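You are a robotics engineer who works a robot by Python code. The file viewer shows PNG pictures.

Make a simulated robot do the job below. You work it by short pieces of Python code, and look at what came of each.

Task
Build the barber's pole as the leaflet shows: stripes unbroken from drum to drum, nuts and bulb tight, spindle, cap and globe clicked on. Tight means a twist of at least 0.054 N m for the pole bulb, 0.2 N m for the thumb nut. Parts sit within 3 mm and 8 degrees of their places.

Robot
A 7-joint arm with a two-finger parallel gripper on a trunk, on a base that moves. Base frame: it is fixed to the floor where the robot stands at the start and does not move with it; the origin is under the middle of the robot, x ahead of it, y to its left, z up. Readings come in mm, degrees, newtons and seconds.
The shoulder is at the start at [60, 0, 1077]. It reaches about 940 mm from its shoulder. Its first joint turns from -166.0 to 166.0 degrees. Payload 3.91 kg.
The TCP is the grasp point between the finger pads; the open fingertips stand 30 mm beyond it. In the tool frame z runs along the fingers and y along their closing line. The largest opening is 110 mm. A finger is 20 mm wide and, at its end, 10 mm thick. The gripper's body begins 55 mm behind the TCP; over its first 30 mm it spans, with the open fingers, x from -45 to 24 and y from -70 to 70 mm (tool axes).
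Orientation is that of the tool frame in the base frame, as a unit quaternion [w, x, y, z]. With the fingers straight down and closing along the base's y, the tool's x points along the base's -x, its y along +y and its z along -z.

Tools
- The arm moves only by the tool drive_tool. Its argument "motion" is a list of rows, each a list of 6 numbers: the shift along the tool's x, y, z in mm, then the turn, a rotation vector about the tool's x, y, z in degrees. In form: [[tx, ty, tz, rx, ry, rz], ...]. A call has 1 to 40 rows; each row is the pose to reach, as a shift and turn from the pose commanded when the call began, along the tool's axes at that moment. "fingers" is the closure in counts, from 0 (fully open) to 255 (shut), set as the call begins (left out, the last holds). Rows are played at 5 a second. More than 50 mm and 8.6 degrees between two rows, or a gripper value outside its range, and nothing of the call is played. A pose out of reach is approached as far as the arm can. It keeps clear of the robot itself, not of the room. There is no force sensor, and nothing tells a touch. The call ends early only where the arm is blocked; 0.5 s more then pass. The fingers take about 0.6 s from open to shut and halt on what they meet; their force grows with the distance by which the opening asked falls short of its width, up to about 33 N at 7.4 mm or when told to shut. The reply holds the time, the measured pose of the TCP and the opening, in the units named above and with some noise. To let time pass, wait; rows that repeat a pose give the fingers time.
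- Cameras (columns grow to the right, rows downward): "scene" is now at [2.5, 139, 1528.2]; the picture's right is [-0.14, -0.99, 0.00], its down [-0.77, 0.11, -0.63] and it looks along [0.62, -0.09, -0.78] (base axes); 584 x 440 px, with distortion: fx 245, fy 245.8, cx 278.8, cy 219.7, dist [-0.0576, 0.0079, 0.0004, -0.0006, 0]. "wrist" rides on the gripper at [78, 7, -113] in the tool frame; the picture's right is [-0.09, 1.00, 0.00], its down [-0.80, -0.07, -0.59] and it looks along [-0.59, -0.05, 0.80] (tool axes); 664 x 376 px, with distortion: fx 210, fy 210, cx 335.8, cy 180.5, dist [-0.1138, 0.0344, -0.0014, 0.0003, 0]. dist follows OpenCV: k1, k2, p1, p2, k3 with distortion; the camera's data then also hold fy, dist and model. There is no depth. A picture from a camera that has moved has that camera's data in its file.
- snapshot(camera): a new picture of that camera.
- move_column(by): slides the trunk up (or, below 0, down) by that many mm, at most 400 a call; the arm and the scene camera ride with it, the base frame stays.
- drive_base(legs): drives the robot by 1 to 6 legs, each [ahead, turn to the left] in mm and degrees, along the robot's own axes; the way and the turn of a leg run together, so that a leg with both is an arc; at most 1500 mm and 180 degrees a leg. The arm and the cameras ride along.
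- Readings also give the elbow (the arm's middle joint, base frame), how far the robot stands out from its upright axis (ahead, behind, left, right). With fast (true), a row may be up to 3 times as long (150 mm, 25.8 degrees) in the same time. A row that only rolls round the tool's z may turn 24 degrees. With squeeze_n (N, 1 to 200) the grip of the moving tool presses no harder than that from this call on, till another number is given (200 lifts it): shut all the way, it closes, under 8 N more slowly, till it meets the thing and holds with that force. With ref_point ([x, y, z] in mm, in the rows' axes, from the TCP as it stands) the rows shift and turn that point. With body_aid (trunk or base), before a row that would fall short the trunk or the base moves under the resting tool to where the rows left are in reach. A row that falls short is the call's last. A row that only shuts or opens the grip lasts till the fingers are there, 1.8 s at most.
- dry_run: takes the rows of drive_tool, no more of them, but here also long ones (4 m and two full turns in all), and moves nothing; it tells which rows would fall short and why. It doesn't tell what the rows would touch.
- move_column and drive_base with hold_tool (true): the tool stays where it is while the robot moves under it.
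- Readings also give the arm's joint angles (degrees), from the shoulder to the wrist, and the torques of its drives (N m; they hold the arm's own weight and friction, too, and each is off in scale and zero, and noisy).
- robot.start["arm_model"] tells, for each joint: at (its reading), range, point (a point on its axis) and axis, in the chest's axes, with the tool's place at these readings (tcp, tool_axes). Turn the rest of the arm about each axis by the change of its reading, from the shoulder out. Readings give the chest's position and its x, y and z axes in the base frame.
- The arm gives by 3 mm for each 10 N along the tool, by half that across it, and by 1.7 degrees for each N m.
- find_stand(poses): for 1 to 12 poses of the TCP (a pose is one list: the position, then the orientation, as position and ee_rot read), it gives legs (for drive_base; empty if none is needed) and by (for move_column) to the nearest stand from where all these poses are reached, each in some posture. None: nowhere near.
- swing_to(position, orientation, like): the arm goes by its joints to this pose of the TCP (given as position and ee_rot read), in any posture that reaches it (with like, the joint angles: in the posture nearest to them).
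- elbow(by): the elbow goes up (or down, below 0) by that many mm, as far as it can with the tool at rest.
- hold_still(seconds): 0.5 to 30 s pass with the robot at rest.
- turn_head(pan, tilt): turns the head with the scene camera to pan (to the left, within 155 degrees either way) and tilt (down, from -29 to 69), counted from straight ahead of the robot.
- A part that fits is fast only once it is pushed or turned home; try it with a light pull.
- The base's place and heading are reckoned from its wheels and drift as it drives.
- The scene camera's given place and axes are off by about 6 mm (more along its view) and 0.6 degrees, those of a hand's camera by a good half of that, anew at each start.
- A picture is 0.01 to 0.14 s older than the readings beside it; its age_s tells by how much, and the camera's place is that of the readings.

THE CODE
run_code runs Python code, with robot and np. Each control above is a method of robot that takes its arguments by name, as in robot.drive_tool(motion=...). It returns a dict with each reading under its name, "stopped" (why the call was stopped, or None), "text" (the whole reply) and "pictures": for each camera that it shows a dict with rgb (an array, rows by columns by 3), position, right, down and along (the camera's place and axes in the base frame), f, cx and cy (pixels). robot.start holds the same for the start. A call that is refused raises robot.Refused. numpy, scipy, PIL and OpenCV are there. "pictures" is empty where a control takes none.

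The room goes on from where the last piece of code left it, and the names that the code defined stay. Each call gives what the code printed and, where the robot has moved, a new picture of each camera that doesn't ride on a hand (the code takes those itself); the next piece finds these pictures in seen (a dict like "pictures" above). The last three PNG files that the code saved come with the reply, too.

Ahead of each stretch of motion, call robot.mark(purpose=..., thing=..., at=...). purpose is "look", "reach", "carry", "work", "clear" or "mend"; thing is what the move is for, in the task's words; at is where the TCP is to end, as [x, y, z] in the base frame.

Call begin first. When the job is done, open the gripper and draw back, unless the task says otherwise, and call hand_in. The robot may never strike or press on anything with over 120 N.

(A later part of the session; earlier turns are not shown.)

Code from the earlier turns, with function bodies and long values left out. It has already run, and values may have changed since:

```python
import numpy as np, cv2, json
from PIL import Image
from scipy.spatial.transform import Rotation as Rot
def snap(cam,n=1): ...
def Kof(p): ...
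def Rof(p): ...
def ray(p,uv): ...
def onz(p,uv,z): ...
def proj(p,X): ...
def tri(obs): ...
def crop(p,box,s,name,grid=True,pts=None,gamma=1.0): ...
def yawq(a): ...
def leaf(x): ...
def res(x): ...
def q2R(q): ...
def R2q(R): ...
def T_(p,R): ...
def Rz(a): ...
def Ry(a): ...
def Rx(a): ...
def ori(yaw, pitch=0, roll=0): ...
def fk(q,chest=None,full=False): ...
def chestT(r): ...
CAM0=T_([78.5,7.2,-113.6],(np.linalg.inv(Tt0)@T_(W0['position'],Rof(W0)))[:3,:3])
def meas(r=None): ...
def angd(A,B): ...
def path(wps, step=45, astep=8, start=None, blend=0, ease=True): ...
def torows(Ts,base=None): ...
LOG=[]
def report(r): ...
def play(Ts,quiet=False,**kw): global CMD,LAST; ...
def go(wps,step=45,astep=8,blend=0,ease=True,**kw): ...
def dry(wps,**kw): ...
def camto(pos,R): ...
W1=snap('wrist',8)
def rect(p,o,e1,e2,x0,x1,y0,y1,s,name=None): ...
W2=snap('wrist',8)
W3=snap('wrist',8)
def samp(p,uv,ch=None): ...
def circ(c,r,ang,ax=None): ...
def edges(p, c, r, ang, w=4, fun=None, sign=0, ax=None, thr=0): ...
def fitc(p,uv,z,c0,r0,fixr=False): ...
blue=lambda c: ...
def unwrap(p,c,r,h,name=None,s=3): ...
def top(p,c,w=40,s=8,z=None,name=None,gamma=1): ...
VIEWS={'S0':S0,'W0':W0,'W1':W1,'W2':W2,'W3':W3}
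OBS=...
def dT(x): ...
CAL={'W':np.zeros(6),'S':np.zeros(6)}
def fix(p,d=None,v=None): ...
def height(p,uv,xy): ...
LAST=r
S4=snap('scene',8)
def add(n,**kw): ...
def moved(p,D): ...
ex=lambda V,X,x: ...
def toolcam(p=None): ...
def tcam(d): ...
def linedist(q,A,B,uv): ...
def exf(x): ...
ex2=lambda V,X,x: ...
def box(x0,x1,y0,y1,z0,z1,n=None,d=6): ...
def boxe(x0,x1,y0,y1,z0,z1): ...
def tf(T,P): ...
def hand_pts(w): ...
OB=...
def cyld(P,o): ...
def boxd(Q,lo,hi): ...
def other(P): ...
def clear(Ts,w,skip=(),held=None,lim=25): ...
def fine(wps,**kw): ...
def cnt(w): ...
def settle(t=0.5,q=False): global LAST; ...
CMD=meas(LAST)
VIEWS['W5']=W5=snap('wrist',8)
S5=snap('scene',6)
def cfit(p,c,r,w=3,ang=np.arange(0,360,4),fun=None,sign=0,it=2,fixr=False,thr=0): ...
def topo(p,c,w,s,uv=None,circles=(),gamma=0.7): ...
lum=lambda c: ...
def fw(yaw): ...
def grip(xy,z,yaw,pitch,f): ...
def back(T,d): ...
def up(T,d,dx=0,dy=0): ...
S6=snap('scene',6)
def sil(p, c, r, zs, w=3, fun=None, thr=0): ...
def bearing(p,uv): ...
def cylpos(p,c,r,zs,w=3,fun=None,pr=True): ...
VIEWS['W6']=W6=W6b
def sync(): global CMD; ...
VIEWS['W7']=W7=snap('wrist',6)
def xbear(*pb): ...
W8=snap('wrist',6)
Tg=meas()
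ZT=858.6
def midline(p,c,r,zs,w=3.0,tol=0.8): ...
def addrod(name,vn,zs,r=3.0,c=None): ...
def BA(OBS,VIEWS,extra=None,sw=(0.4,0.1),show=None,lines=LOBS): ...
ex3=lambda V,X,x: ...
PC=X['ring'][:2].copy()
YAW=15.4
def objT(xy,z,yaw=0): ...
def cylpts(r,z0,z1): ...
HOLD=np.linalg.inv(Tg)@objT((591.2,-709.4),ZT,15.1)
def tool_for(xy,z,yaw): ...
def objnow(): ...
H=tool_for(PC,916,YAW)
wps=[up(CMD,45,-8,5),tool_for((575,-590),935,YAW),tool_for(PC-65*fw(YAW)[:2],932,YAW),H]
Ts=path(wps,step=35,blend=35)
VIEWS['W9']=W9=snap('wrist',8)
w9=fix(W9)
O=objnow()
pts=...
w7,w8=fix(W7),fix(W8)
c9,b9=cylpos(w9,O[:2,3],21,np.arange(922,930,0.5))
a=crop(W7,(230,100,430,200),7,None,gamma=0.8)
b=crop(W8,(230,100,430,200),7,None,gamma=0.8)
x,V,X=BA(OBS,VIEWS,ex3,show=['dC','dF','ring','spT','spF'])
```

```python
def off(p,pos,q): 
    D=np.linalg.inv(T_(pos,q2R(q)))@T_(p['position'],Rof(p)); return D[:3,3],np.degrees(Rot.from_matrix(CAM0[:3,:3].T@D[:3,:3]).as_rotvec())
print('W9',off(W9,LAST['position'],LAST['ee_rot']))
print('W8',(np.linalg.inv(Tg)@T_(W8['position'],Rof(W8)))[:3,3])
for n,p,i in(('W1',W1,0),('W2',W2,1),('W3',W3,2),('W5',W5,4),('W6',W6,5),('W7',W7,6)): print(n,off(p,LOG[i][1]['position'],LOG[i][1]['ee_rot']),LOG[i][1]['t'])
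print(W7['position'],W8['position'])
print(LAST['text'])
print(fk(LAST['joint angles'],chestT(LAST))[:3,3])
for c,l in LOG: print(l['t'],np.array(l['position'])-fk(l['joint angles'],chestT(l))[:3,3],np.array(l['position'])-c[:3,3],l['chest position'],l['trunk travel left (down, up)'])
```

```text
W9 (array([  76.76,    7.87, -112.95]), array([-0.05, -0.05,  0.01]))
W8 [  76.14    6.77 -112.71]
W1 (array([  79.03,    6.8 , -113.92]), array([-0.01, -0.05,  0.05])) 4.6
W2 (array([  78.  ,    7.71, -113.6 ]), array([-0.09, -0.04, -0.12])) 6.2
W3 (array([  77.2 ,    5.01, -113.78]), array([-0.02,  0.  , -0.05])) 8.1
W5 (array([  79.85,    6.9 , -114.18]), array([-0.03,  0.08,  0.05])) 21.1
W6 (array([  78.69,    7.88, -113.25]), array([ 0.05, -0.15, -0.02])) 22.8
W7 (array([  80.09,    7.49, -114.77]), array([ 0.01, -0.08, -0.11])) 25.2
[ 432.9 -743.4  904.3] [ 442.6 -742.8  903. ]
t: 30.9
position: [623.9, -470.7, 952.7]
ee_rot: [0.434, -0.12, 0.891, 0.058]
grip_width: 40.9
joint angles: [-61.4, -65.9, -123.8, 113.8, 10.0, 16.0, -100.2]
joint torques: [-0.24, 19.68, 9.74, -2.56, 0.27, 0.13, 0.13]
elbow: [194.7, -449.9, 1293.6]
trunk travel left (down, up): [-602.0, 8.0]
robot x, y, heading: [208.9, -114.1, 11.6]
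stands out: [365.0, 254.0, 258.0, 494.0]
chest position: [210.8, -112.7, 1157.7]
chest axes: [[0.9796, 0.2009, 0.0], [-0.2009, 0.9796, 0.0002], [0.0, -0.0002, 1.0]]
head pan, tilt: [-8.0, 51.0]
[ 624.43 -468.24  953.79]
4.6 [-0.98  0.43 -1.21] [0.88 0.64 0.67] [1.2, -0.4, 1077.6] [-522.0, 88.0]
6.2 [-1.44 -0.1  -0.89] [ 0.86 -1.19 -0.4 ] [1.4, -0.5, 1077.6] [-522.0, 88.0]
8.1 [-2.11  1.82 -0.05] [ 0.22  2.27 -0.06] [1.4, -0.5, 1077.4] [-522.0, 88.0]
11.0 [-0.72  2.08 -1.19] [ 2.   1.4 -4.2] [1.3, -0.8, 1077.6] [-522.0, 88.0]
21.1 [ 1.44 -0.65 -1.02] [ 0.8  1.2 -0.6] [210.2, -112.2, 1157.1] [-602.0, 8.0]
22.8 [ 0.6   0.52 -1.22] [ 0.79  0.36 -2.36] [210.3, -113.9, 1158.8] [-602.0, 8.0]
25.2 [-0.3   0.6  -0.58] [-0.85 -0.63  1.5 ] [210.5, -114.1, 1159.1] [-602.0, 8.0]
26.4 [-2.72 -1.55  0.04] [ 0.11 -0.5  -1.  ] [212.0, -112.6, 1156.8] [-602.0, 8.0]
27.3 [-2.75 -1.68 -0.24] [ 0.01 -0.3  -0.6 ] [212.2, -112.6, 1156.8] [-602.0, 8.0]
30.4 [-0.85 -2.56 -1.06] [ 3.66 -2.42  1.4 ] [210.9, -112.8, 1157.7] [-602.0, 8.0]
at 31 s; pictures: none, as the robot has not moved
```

```python
S9=snap('scene',8)
def shift(a,b,box):
    x0,y0,x1,y1=box; A=a['rgb'][y0:y1,x0:x1].astype(np.float32).mean(-1); B=b['rgb'][y0:y1,x0:x1].astype(np.float32).mean(-1)
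    A=cv2.GaussianBlur(A,(0,0),1);B=cv2.GaussianBlur(B,(0,0),1)
    M=np.eye(2,3,dtype=np.float32); cc,M=cv2.findTransformECC(A,B,M,cv2.MOTION_TRANSLATION,(3,100,1e-6),None,1); return M[:,2]
for n,p in(('S4',S4),('S5',S5),('S6',S6),('S9',S9)):
    print(n,p['position'],np.array(p['along'])*1000,'near',shift(S4,p,(70,200,260,350)),'far',shift(S4,p,(20,10,260,110)))
print('W7->W8 far',shift(W7,W8,(20,200,150,370)),shift(W7,W8,(520,200,560,330)))
print(np.degrees(Rot.from_matrix(Rof(W7).T@Rof(W8)).as_rotvec()))
```

```text
S4 [ 185.1   23.1 1607.9] [ 628.3   40.  -777. ] near [-0. -0.] far [-0. -0.]
S5 [ 185.    23.1 1608.3] [ 628.4   39.9 -776.9] near [-0.04  0.11] far [-0.14  0.09]
S6 [ 184.9   22.9 1609.6] [ 628.4   40.  -776.9] near [0.15 0.31] far [-0.11  0.22]
S9 [ 185.1   22.8 1609.2] [ 628.3   40.  -776.9] near [0.06 0.31] far [-0.16  0.2 ]
W7->W8 far [-1.9   0.28] [1.26 0.72]
[-0.01 -0.04 -0.13]
at 31 s; pictures: none, as the robot has not moved
```

```python
CAL['W']=x[:6].copy(); CAL['S']=x[6:12].copy(); Cw=CAM0@dT(CAL['W'])
PC=X['ring'][:2].copy(); YAW=15.5; LAT=fw(YAW+90)[:2]
RODS=[PC+58*LAT,PC-58*LAT]
OB.update({'rod1':(*RODS[0],4,898,1170),'rod2':(*RODS[1],4,898,1170),'base':(*PC,80,ZT,899),'ring':(*PC,28,898,904.3)})
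def camT(p): return T_(p['position'],Rof(p))
def rodbear(p,c,zs,r=3.8,w=4.0):
    m=midline(p,c,r,zs,w=w)
    if len(m)<3: return None
    b=bearing(p,m[:,:2]); D=np.linalg.norm(c-p['position'][:2]); o=np.radians(b-np.median(b))*D; k=np.abs(o)<0.7
    return b[k].mean(),k.sum(),o[k].std(),np.median(m[k,2])
def locate(p,zs,r=3.8,pr=True,zs2=None):
    # shift the view so that both rods lie on their known places
    p=fix(p); q=p
    for it in range(2):
        bs=[rodbear(q,c,z,r) for c,z in zip(RODS,(zs,zs if zs2 is None else zs2))]
        if None in bs: print('rods not found',bs); return p
        A=[[-np.sin(np.radians(b[0])),np.cos(np.radians(b[0]))] for b in bs]; xy=np.linalg.solve(A,[np.dot(a,c) for a,c in zip(A,RODS)])
        q=dict(p); q['position']=np.r_[xy,p['position'][2]]
    if pr: print('camera shift',(q['position']-p['position'])[:2],[(int(b[1]),round(b[2],2),round(b[3],1)) for b in bs])
    return q
def fl(d): return np.array([np.dot(d[:2],fw(YAW)[:2]),np.dot(d[:2],LAT)])
w9=locate(W9,np.arange(903,935,1.0))
c9,b9=cylpos(w9,O[:2,3],20.85,np.arange(922.5,926,0.25),w=2); print('motor - centre (fwd,left)',fl(c9-PC))
print(height(w9,(342,122.3),c9-21*fw(b9)[:2]))
for uv,c in(((265.7,108.7),RODS[1]),((417.2,96),RODS[0])): print('rod foot',height(w9,uv,c-4*fw(YAW)[:2]))
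print('ring near foot',height(w9,(343,83.7),PC-27.5*fw(YAW)[:2]))
pts=np.vstack([circ([*PC,901.5],21.5,np.arange(0,360,10)),circ([*PC,901.5],28,np.arange(0,360,10)),circ([*PC,898.5],28,np.arange(0,360,10)),circ([*c9,920],21,np.arange(0,360,10))])
crop(W9,(250,70,430,200),8,'a.png',gamma=0.6,pts=proj(w9,pts))
```

```text
camera shift [-1.64 -0.47] [(27, np.float64(0.1), np.float64(7.6)), (18, np.float64(0.18), np.float64(7.7))]
cyl by size [ 638.03 -466.15] | at given range [ 639.53 -465.78] r there 21.06 spread 0.4397338866072503 0.49058584238210706
motor - centre (fwd,left) [ 0.14 -2.71]
[ 616.95 -468.66  920.72]
rod foot [ 648.95 -519.1   899.52]
rod foot [ 618.39 -409.55  899.6 ]
ring near foot [ 609.86 -468.17  898.  ]
at 31 s; pictures: a.png
```

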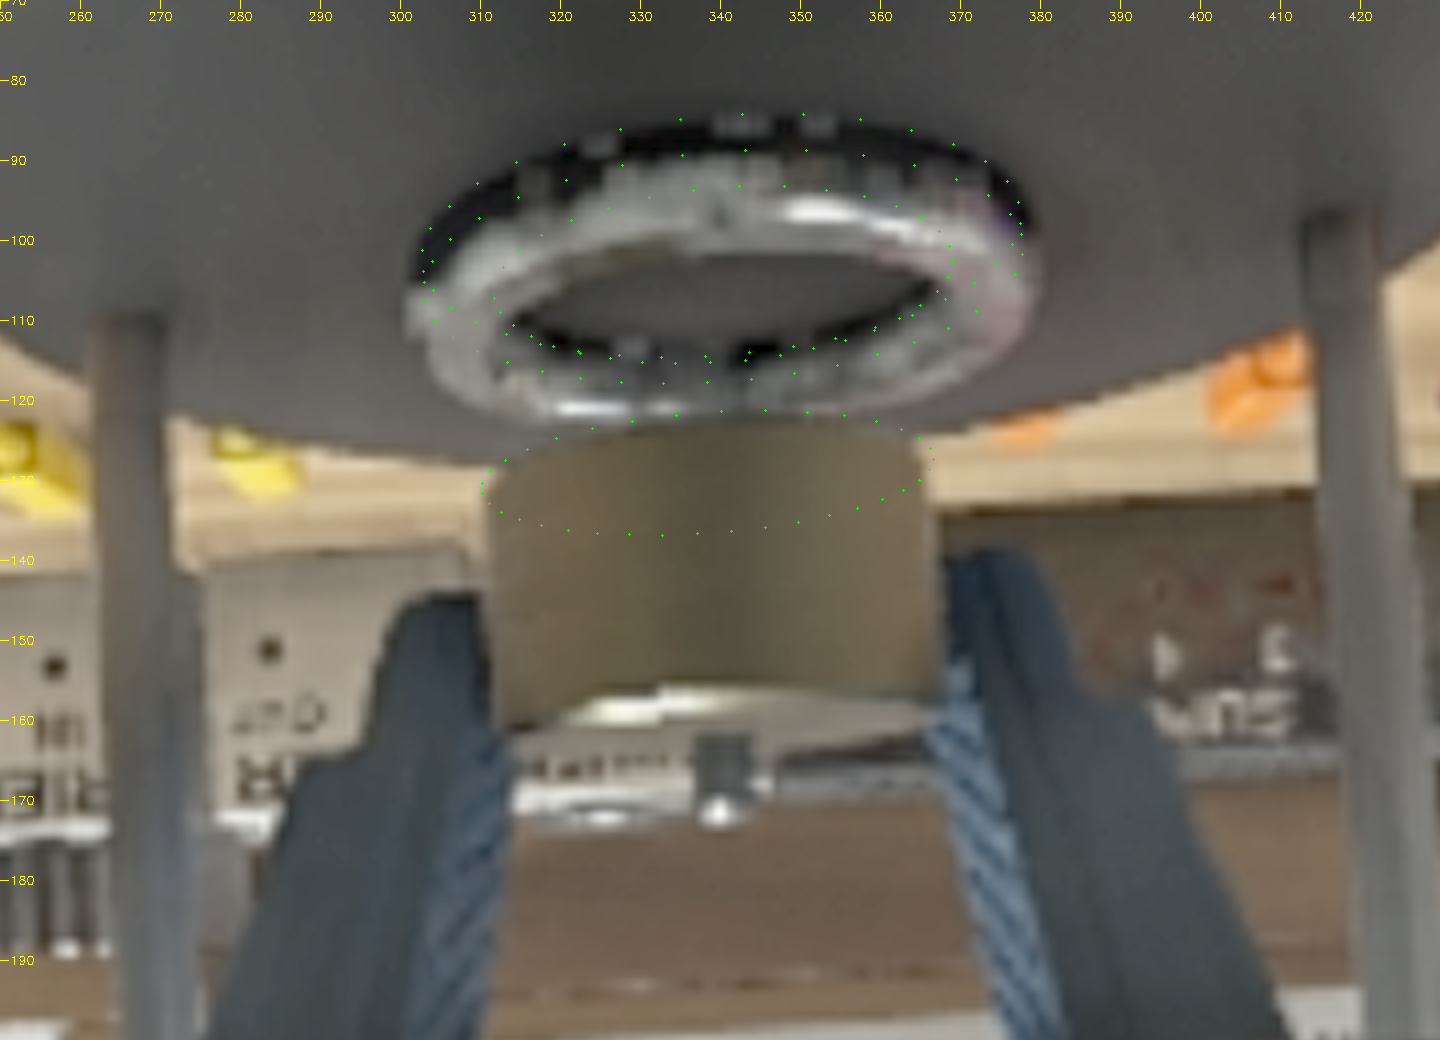

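```python
def sh(T,f=0,l=0,z=0):
    T=T.copy(); T[:3,3]+=f*fw(YAW)+l*fw(YAW+90)+[0,0,z]; return T
HC=np.linalg.inv(camT(w9))@objT(c9,920.7,YAW)   # motor in the camera frame
play([sh(CMD,0,2.7,-8),sh(CMD,0,2.7,-14),sh(CMD,0,2.7,-18),sh(CMD,0,2.7,-21)],quiet=True); settle()
W10=snap('wrist',8); w10=locate(W10,np.arange(902,920,0.7)); O=camT(w10)@HC; print(fl(O[:2,3]-PC),O[2,3])
pts=np.vstack([circ([*PC,898.5],28.3,np.arange(0,360,10)),circ(O[:3,3]+[0,0,22],21,np.arange(0,360,10))])
crop(W10,(250,80,430,200),8,'a.png',gamma=0.6,pts=proj(w10,pts))
```

```text
t 32.4 pos [ 621.6 -465.9  934.3] err [ 1.58 -0.32  4.1 ] aerr [ 0.25 -0.33 -0.21] grip 40.9 stopped None
  q [-61.4, -68.8, -124.6, 113.7, 8.6, 14.4, -101.3] tau [-0.86, 17.53, 6.04, -0.78, -0.2, 0.22, 0.05] chest [210.4, -112.6, 1157.8] elbow [192.8, -457.9, 1274.8]
camera shift [-0.69  0.15] [(25, np.float64(0.18), np.float64(7.9)), (14, np.float64(0.09), np.float64(7.8))]
[0.06 0.99] 900.6859956662158
at 32 s; pictures: scene, a.png
```

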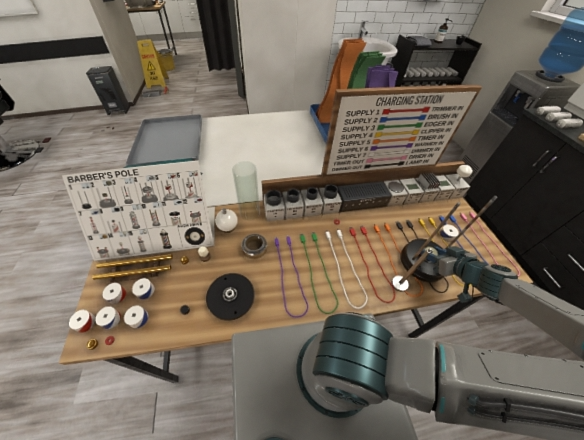

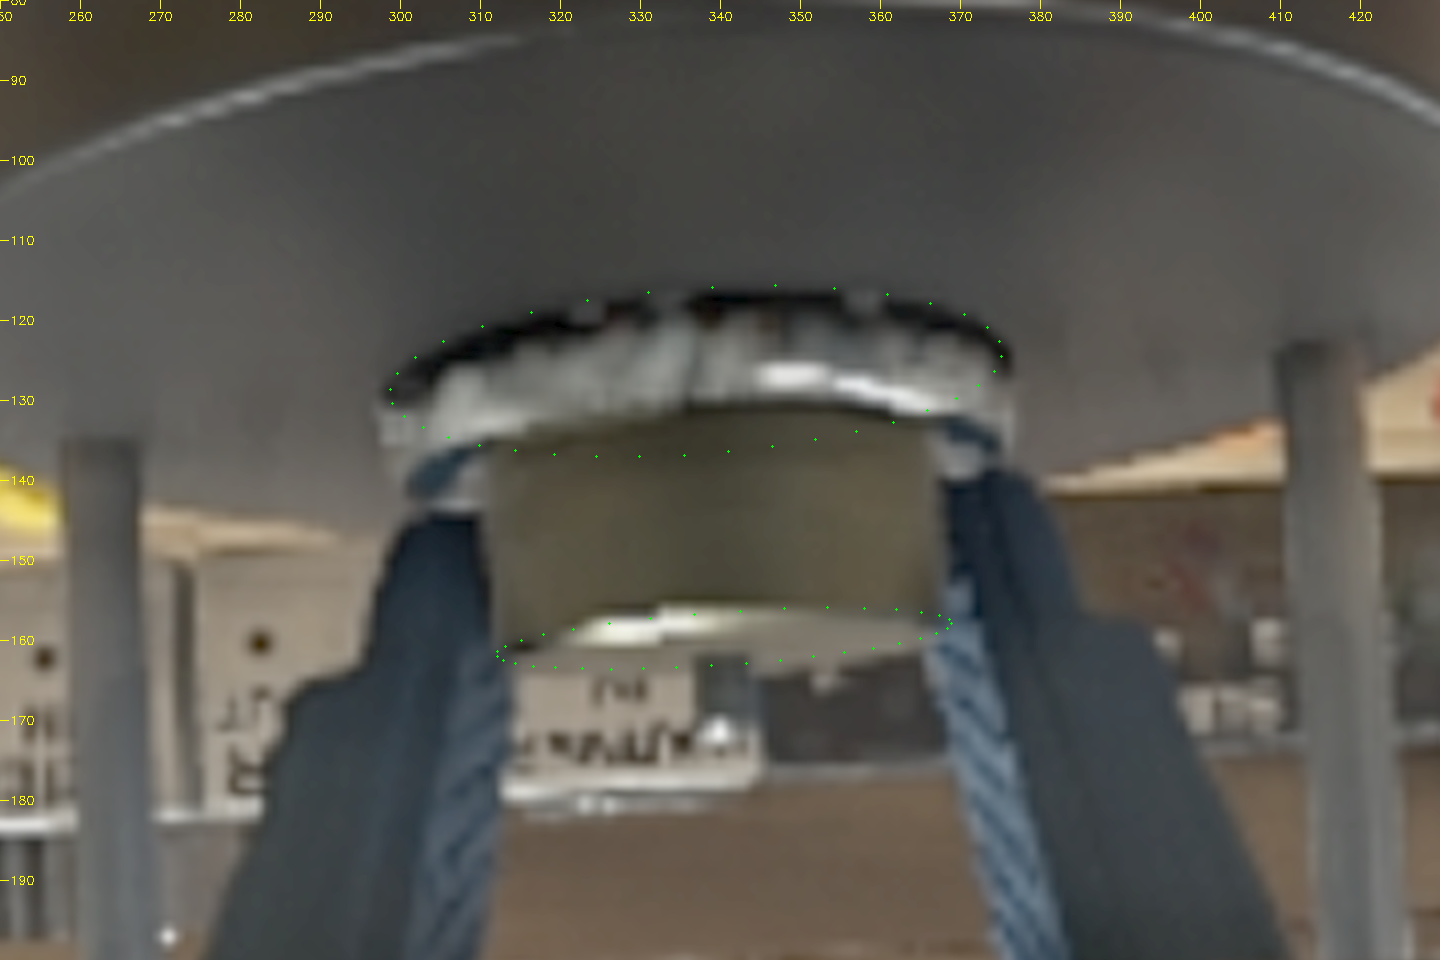

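```python
play([sh(CMD,0,-0.8,-1.0)],quiet=True)
robot.mark(purpose='clear',thing='motor',at=back(CMD,70)[:3,3].tolist())
play([CMD],fingers=cnt(58),quiet=True); settle()
W11=snap('wrist',8); w11=locate(W11,np.arange(902,920,0.7))
c11,b11=cylpos(w11,PC,20.85,np.arange(909,919,0.5),w=2.5); print(fl(c11-PC))
pts=np.vstack([circ([*PC,898.5],28.3,np.arange(0,360,10)),circ([*PC,921],21,np.arange(0,360,10))])
crop(W11,(250,80,430,200),8,'a.png',gamma=0.6,pts=proj(w11,pts))
def side(p,c,w,z0,z1,s=10,gamma=0.7):
    d=np.array(c[:2])-p['position'][:2]; d/=np.linalg.norm(d); e=np.array([d[1],-d[0],0])
    im=rect(p,np.r_[c[:2],0],e,np.array([0,0,1.]),-w,w,z0,z1,s); im=(255*(im/255.)**gamma).astype(np.uint8)
    for k in range(-int(w//5)*5,int(w)+1,5): Xp=int((k+w)*s); cv2.line(im,(Xp,0),(Xp,6 if k else 14),(255,255,0),1)
    for z in range(int(np.ceil(z0/10)*10),int(z1),10): Y=int((z1-z)*s); cv2.line(im,(0,Y),(6,Y),(255,255,0),1); cv2.putText(im,str(z),(8,Y+4),0,0.4,(255,255,0),1)
    return im
SP=X['spF'][:2]
ims=[]
for v in('W4','W5','W6'):
    p=V[v]; print(v,np.degrees(np.arctan2(*(SP-p['position'][:2])[::-1]))); ims.append(side(p,SP,14,1030,1075,16))
Image.fromarray(np.hstack(ims)).save('b.png')
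```

```text
t 34.1 pos [ 623.5 -466.   930.6] err [3.27 0.35 1.4 ] aerr [ 0.13  0.17 -0.36] grip 58.0 stopped None
  q [-61.8, -68.8, -125.0, 113.6, 8.5, 14.1, -101.1] tau [-0.72, 19.07, 9.13, -1.04, 0.19, 0.61, 0.16] chest [210.3, -113.7, 1157.9] elbow [193.7, -457.1, 1272.4]
camera shift [-0.02  0.51] [(24, np.float64(0.15), np.float64(8.4)), (23, np.float64(0.07), np.float64(7.6))]
cyl by size [ 635.8  -462.74] | at given range [ 636.89 -462.46] r there 21.00 spread 0.7409888227246565 0.14993251356017218
[-1.09  1.17]
W4 -70.16725728772161
W5 56.990545454602255
W6 67.63045943285374
at 34 s; pictures: scene, a.png, b.png
```

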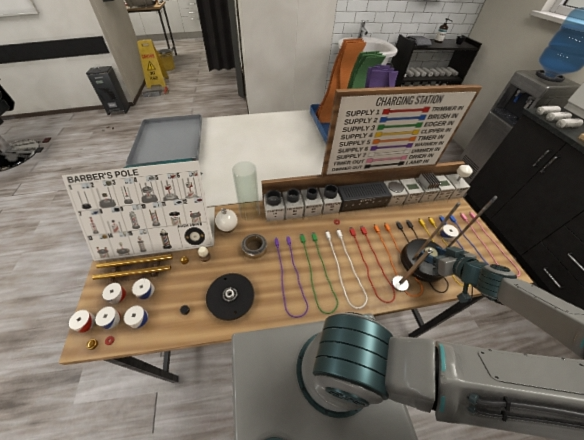

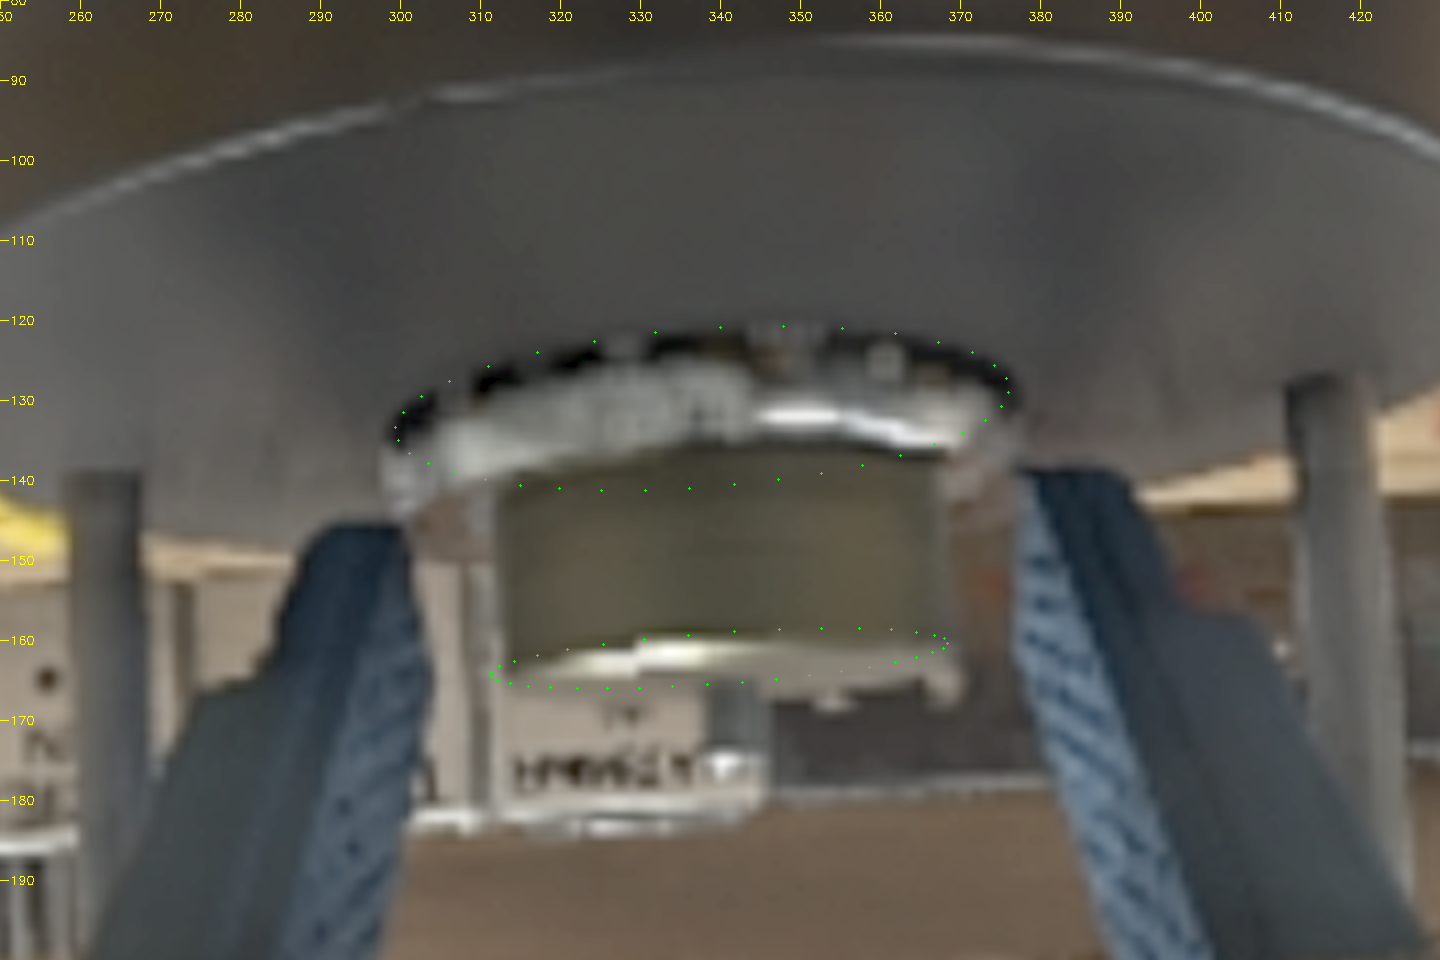

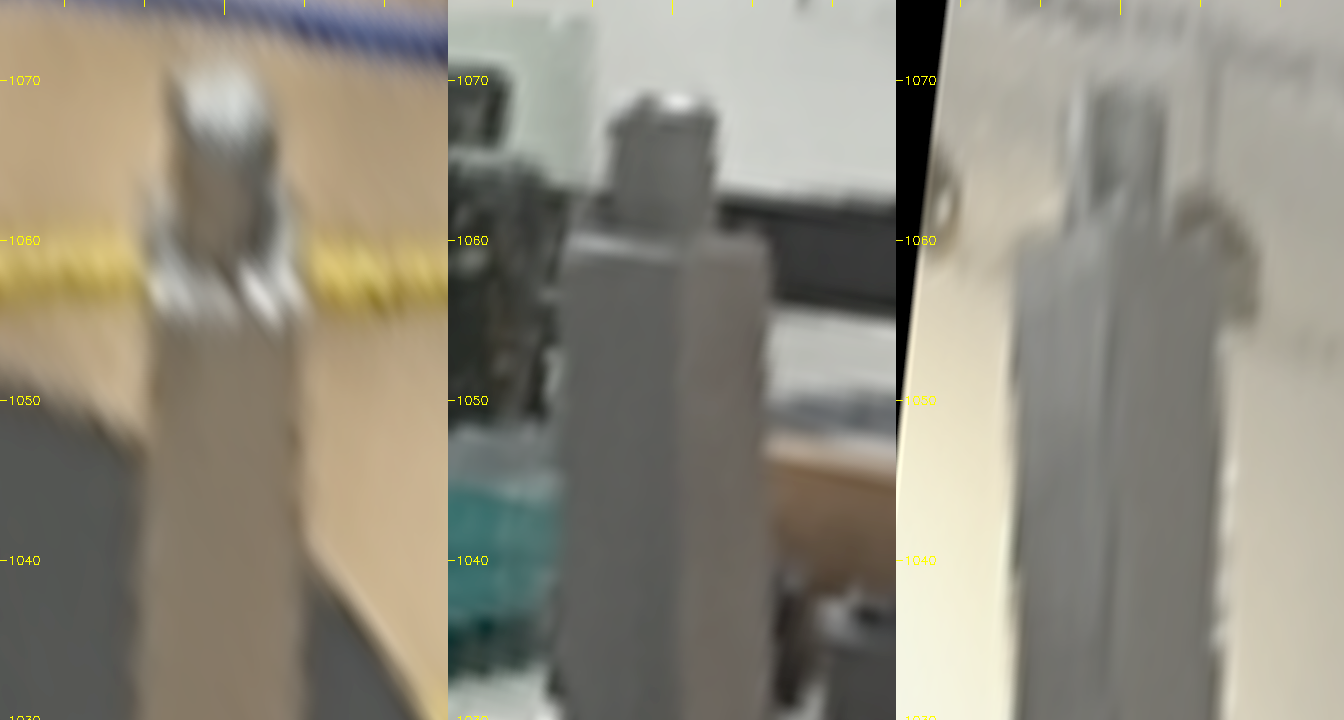

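```python
for uv,c in(((263.3,138.8),RODS[1]),((416,126.8),RODS[0])): print('rod foot',height(w11,uv,c-4*fw(YAW)[:2]))
print('motor top',height(w11,(340,159.8),c11-21*fw(b11)[:2]),'shaft',height(w11,(340.7,176.5),c11))
OB['motor']=(*PC,21,899,930); OB['spindle']=(*SP,7,ZT,1069); OB['spfoot']=(*SP,26,ZT,868)
def camtcp(p): return camT(p)@np.linalg.inv(Cw)
def csync(p):
    global CMD
    CMD=camtcp(p)
csync(w11)
G=grip(SP,925,21,52,13); Pre=back(G,52)
wps=[sh(back(CMD,50),-35,0,5),sh(Pre,-12,-50,0),Pre]
Ts=path(wps,step=35,blend=25); clear(Ts,58,skip=('table',),lim=25); clear(G,30,lim=30); dry(wps+[G],step=35,blend=25)
```

```text
rod foot [ 649.03 -518.56  898.9 ]
rod foot [ 618.35 -409.53  899.25]
motor top [ 615.62 -468.6   921.64] shaft [ 636.08 -463.88  931.29]
clear 8 {('finger', 'rod1'): (14.6, 0), ('finger', 'rod2'): (15.4, 0), ('finger', 'base'): (11.3, 0), ('finger', 'ring'): (6.5, 0), ('finger', 'motor'): (7.6, 0)}
clear 1 {('finger', 'spindle'): (8.0, 0), ('body', 'spindle'): (21.6, 0)}
every row is in reach
at 34 s; pictures: scene
```

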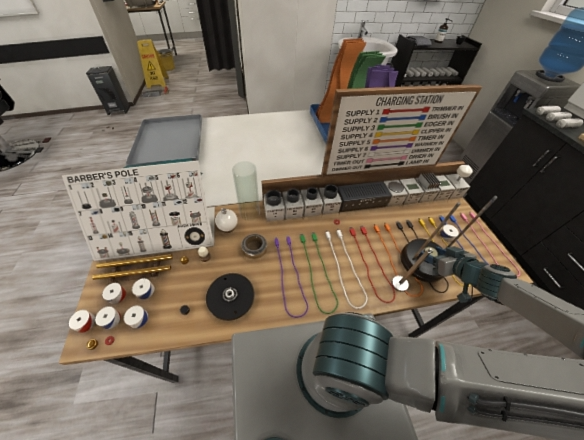

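```python
MC=PC+0.9*LAT-0.3*fw(YAW)[:2]
robot.mark(purpose='reach',thing='spindle',at=G[:3,3].tolist())
play(Ts,quiet=True); settle()
VIEWS['W12']=W12=snap('wrist',8); w12=fix(W12)
crop(W12,(0,0,664,376),2.2,'a.png')
c,b=cylpos(w12,SP,4.8,np.arange(875,940,2.),w=3); print(b)
cc,rr,e,uv=cfit(w12,[*SP,867.3],25.5,3,fun=blue,sign=-1); print(cc,rr,e)
Image.fromarray(side(w12,SP,35,850,950,10)).save('b.png')
print(camtcp(w12)[:3,3]-CMD[:3,3])
```

```text
t 36.5 pos [ 497.4 -376.   954. ] err [-0.66  2.53 -3.01] aerr [-0.12 -0.16  0.08] grip 58.0 stopped None
  q [-41.6, -62.2, -123.2, 135.2, 6.9, 16.2, -111.6] tau [-0.51, 16.2, 7.62, -1.28, 0.18, 0.31, 0.13] chest [211.2, -113.6, 1156.2] elbow [90.3, -395.5, 1317.1]
cyl by size [ 542.47 -359.8 ] | at given range [ 547.98 -357.84] r there 4.95 spread 0.27608477789712826 0.5001556366411128
19.51586074716326
[ 548.45 -356.95  867.3 ] 24.66549510293286 0.3887967742260514
[-0.44  3.51 -3.4 ]
at 37 s; pictures: scene, a.png, b.png
```

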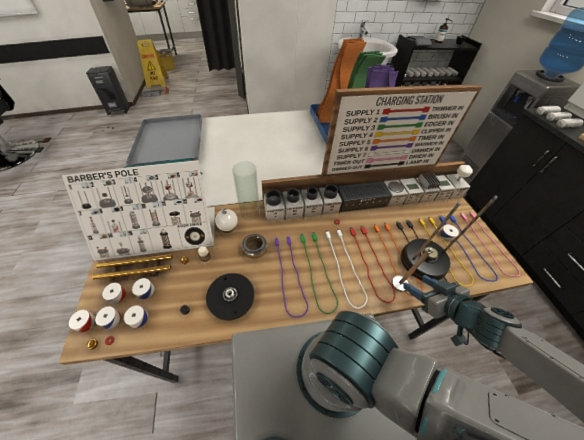

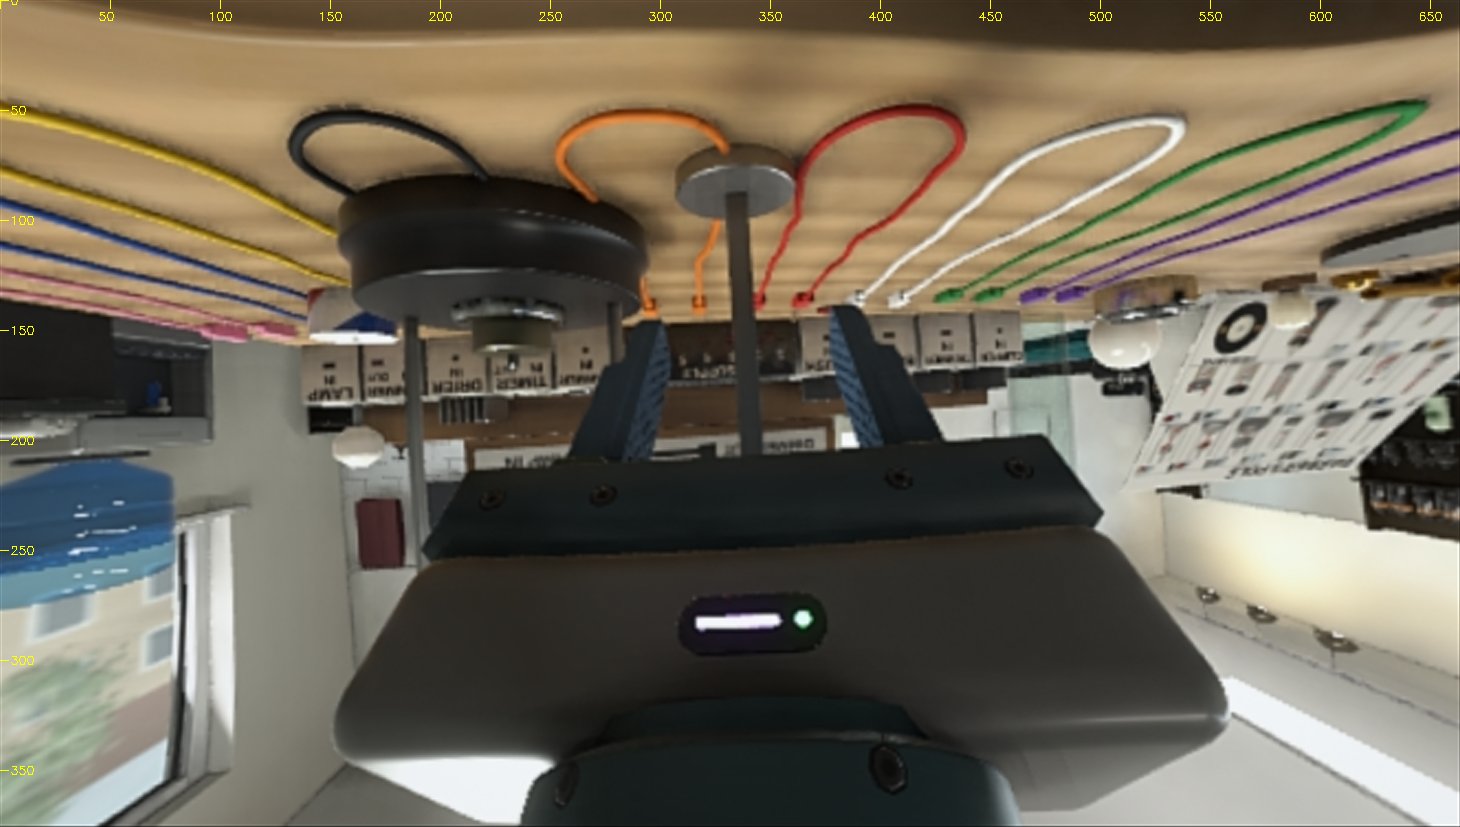

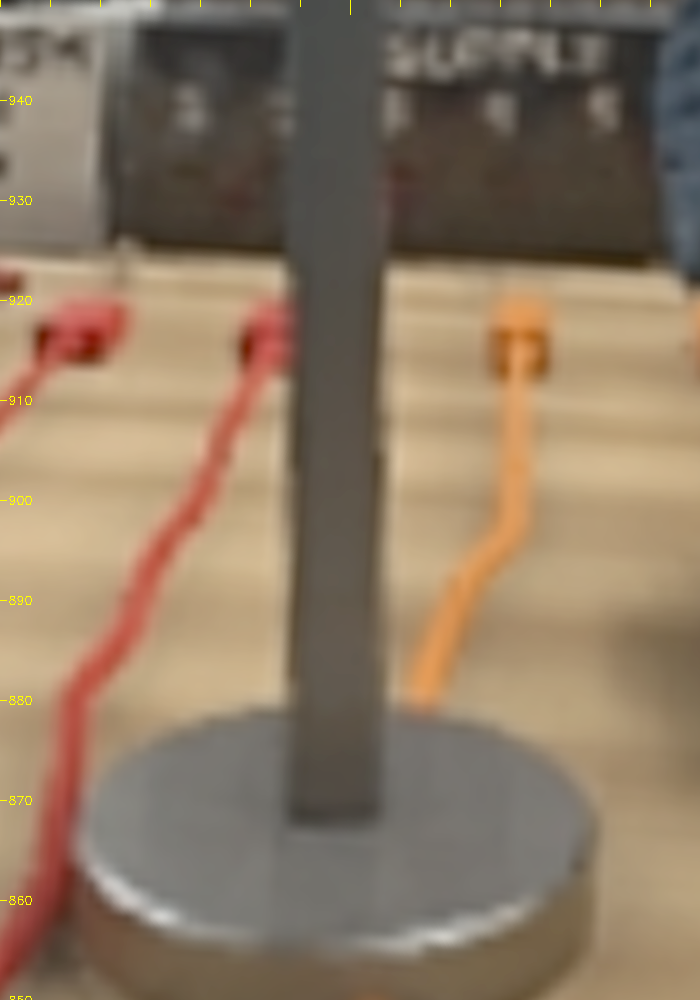

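```python
csync(w12); SP=np.array([548.0,-357.8])
G=grip(SP,925,20.5,52,13)
go(G,step=20,fingers=cnt(30),quiet=True); settle()
VIEWS['W13']=W13=snap('wrist',6); w13=fix(W13)
c,b=cylpos(w13,SP,4.8,np.arange(880,896,1.),w=3); c2,b2=cylpos(w13,SP,26,np.arange(863,866,0.5),w=3)
T=camtcp(w13); print(T[:3,3]-CMD[:3,3], tf(np.linalg.inv(T),[np.r_[w13['position'][:2]+np.linalg.norm(SP-w13['position'][:2])*fw(b)[:2],915]]))
crop(W13,(260,40,420,220),6,'a.png',gamma=0.8)
```

```text
t 38.1 pos [ 536.3 -366.3  928.4] err [ 0.48 -3.95  3.4 ] aerr [-0.04 -0.1   0.11] grip 30.1 stopped None
  q [-48.5, -67.2, -125.0, 134.0, 6.5, 9.1, -110.3] tau [-0.14, 16.76, 8.0, -0.38, 0.1, 0.24, 0.13] chest [211.2, -113.6, 1156.2] elbow [117.1, -430.1, 1285.9]
cyl by size [ 542.47 -361.29] | at given range [ 548.48 -359.08] r there 5.01 spread 0.1362447932190316 0.15960104394044838
cyl by size [ 549.91 -358.77] | at given range [ 548.55 -359.27] r there 25.76 spread 0.19707863179880034 0.2529995511118751
[-1.09 -4.73  2.43] [[ 0.13  2.69 20.  ]]
at 38 s; pictures: scene, a.png
```

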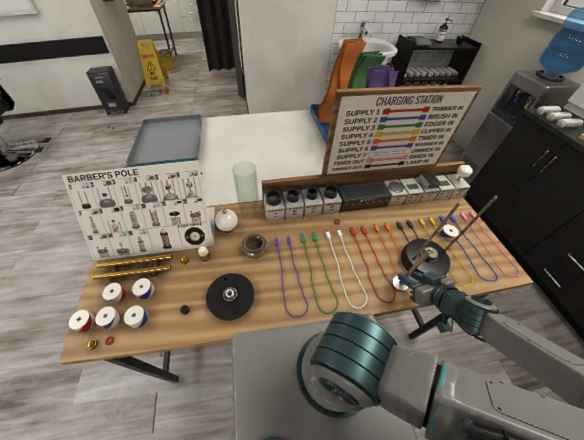

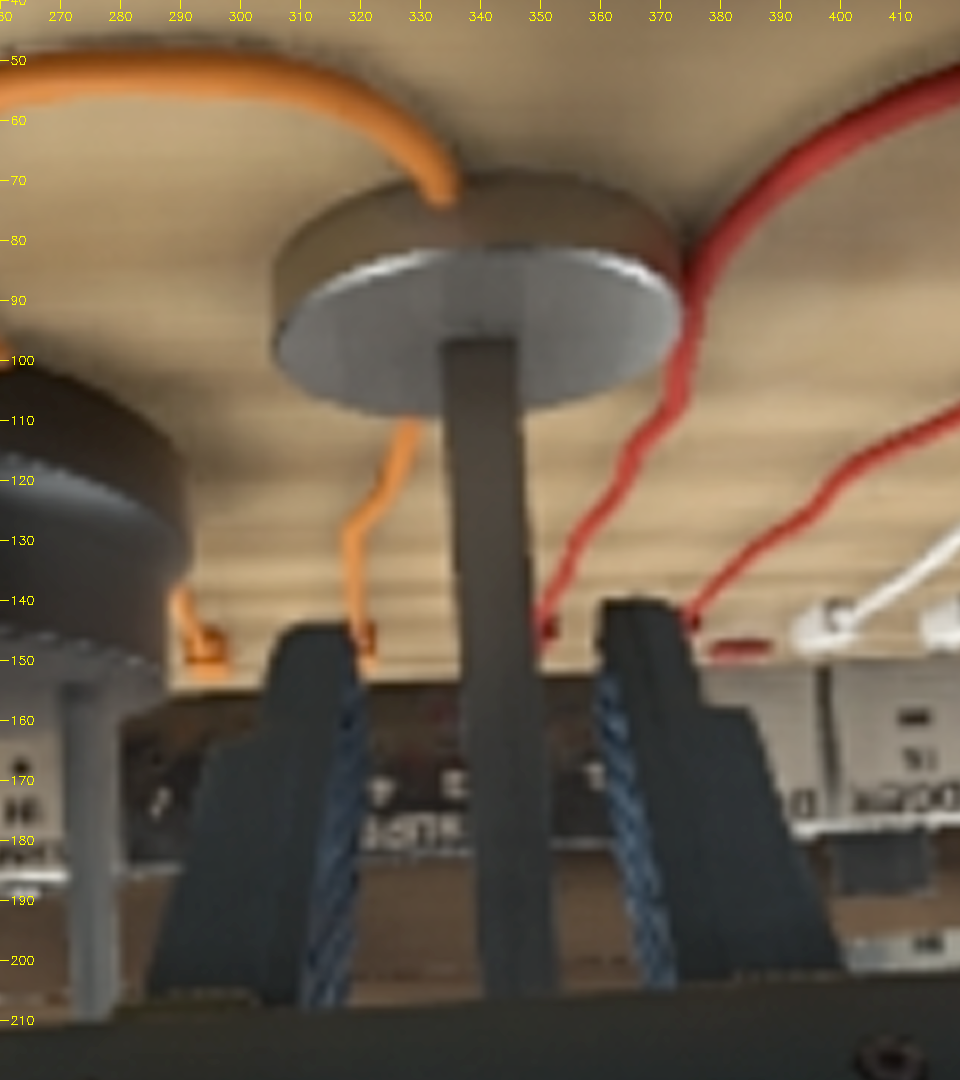

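```python
def blendT(A,B,a):
    rv=Rot.from_matrix(B[:3,:3]@A[:3,:3].T).as_rotvec(); return T_(A[:3,3]*(1-a)+B[:3,3]*a,Rot.from_rotvec(rv*a).as_matrix()@A[:3,:3])
def now(p): return blendT(meas(),camtcp(p),0.6)
def soft(p,a=0.3):
    global CMD
    CMD=blendT(CMD,now(p),a)
def tm(T,x=0,y=0,z=0,rx=0,ry=0,rz=0): return T@dT(np.array([x,y,z,rx,ry,rz],float))
CMD=now(w13); CMD[:3,3]+=[0.4,0.5,0.3]
play([tm(CMD,y=2.6)],quiet=True); play([CMD],fingers=255,squeeze_n=200,quiet=True); settle()
W14=snap('wrist',8); w14=fix(W14); Tg=now(w14)
c,b=cylpos(w14,SP,4.8,np.arange(880,896,1.),w=3); c2,b2=cylpos(w14,SP,25.8,np.arange(863,866,0.5),w=3)
cc,rr,e,uv=cfit(w14,[*SP,867.3],25.5,3,fun=blue,sign=-1); print(cc,rr,e)
crop(W14,(260,40,420,220),6,'a.png',gamma=0.8)
```

```text
t 39.6 pos [ 533.5 -365.3  929.3] err [-1.35 -1.47  1.18] aerr [ 0.06 -0.06 -0.03] grip 9.7 stopped None
  q [-48.3, -67.2, -125.0, 134.3, 6.3, 8.8, -110.4] tau [-0.36, 16.21, 7.91, -0.44, 0.12, 0.22, 0.12] chest [211.2, -113.6, 1156.2] elbow [116.5, -425.6, 1284.6]
cyl by size [ 542.51 -361.52] | at given range [ 548.57 -359.41] r there 5.01 spread 0.10328418091990484 0.14995511690208116
cyl by size [ 549.6  -358.93] | at given range [ 548.53 -359.3 ] r there 25.61 spread 0.4111078359030494 0.07001243459545628
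[ 548.93 -358.43  867.3 ] 25.22459801305173 0.34711377191802306
at 40 s; pictures: scene, a.png
```

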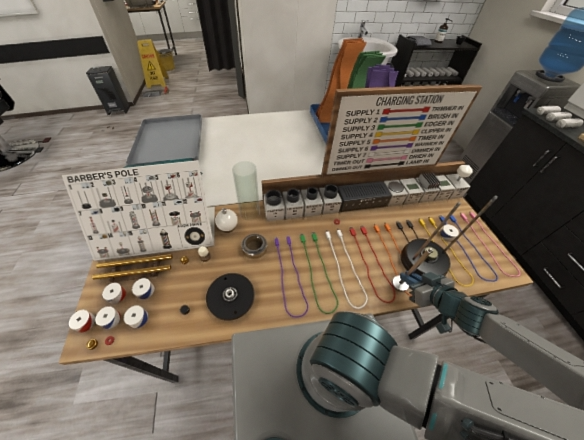

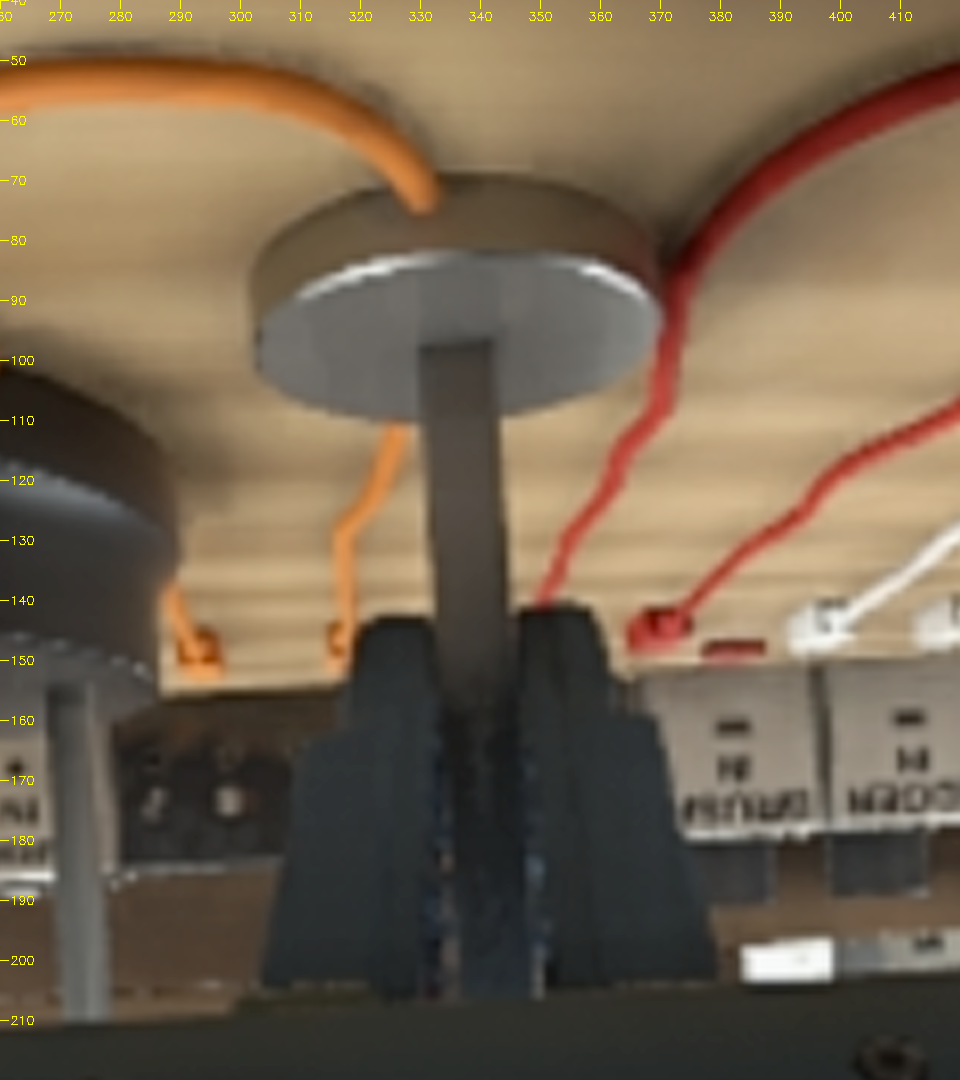

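```python
SPh=np.array([548.7,-359.2]); P=height(w14,(337,69),SPh-26*fw(19)[:2]); print(P, height(w14,(337,81.8),SPh-26*fw(19)[:2]),height(w14,(336,97.3),SPh-5*fw(20)[:2]))
zb=P[2]
HC=np.linalg.inv(camT(w14))@objT(SPh,zb,20.5)
HOLD=Cw@HC
OB.pop('spindle');OB.pop('spfoot')
def at(f=0,l=0): return PC+f*fw(YAW)[:2]+l*LAT
wps=[up(CMD,60),tool_for(at(-68,75),952,17),tool_for(at(-55,5),952,YAW),tool_for(MC,946,YAW)]
Ts=path(wps,step=30,blend=30); clear(Ts,10,held=tf(HOLD,np.vstack([cylpts(26,0,9),cylpts(7,9,210)])),skip=('table',),lim=25); dry(wps,step=30,blend=30)
```

```text
[ 523.48 -365.94  859.62] [ 523.69 -366.48  868.4 ] [ 543.96 -360.79  869.7 ]
clear 9 {('held', 'motor'): (16.5, 8)}
every row is in reach
at 40 s; pictures: scene
```

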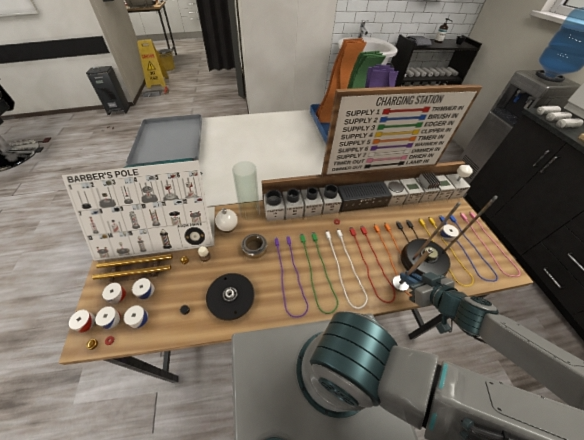

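```python
ZT=859.3
robot.mark(purpose='carry',thing='spindle',at=tool_for(MC,922,YAW)[:3,3].tolist())
play(Ts+[Ts[-1]],quiet=True); settle()
VIEWS['W15']=W15=snap('wrist',8); w15=locate(W15,np.arange(903,990,1.5)); O=camT(w15)@HC; print('disc',fl(O[:2,3]-PC),O[2,3],'tilt',np.degrees(fl(O[:2,2])))
cm,bm=cylpos(w15,MC,20.85,np.arange(908,919,0.5),w=2.5); print('motor',fl(cm-PC))
c2,b2=cylpos(w15,O[:2,3],25.8,O[2,3]+np.arange(3,7,0.5),w=3); print('disc by size',fl(c2-PC))
pts=np.vstack([circ([*PC,899.2],28.3,np.arange(0,360,10)),circ([*MC,921.6],21,np.arange(0,360,10)),circ(O[:3,3],26,np.arange(0,360,10))])
crop(W15,(260,0,420,150),9,'a.png',gamma=0.6,pts=proj(w15,pts))
```

```text
t 42.6 pos [ 622.6 -466.7 1013.2] err [ 1.79  0.38 -0.57] aerr [ 0.36 -0.11 -0.09] grip 9.7 stopped None
  q [-59.2, -58.0, -120.1, 115.4, 13.7, 20.4, -97.4] tau [-0.15, 18.51, 9.46, -3.97, 0.39, 0.1, 0.11] chest [211.3, -113.7, 1155.7] elbow [192.0, -426.6, 1341.3]
camera shift [-0.06 -1.17] [(45, np.float64(0.13), np.float64(7.7)), (31, np.float64(0.2), np.float64(7.6))]
disc [0.08 0.32] 945.6122286038394 tilt [-0.13 -0.39]
cyl by size [ 634.17 -464.06] | at given range [ 636.79 -463.39] r there 21.22 spread 0.6589941952984744 1.0576195038048433
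motor [-3.02  0.33]
cyl by size [ 641.83 -462.62] | at given range [ 637.29 -463.77] r there 25.05 spread 0.9615687325198529 0.5158175244475407
disc by size [ 4.75 -0.32]
at 43 s; pictures: scene, a.png
```

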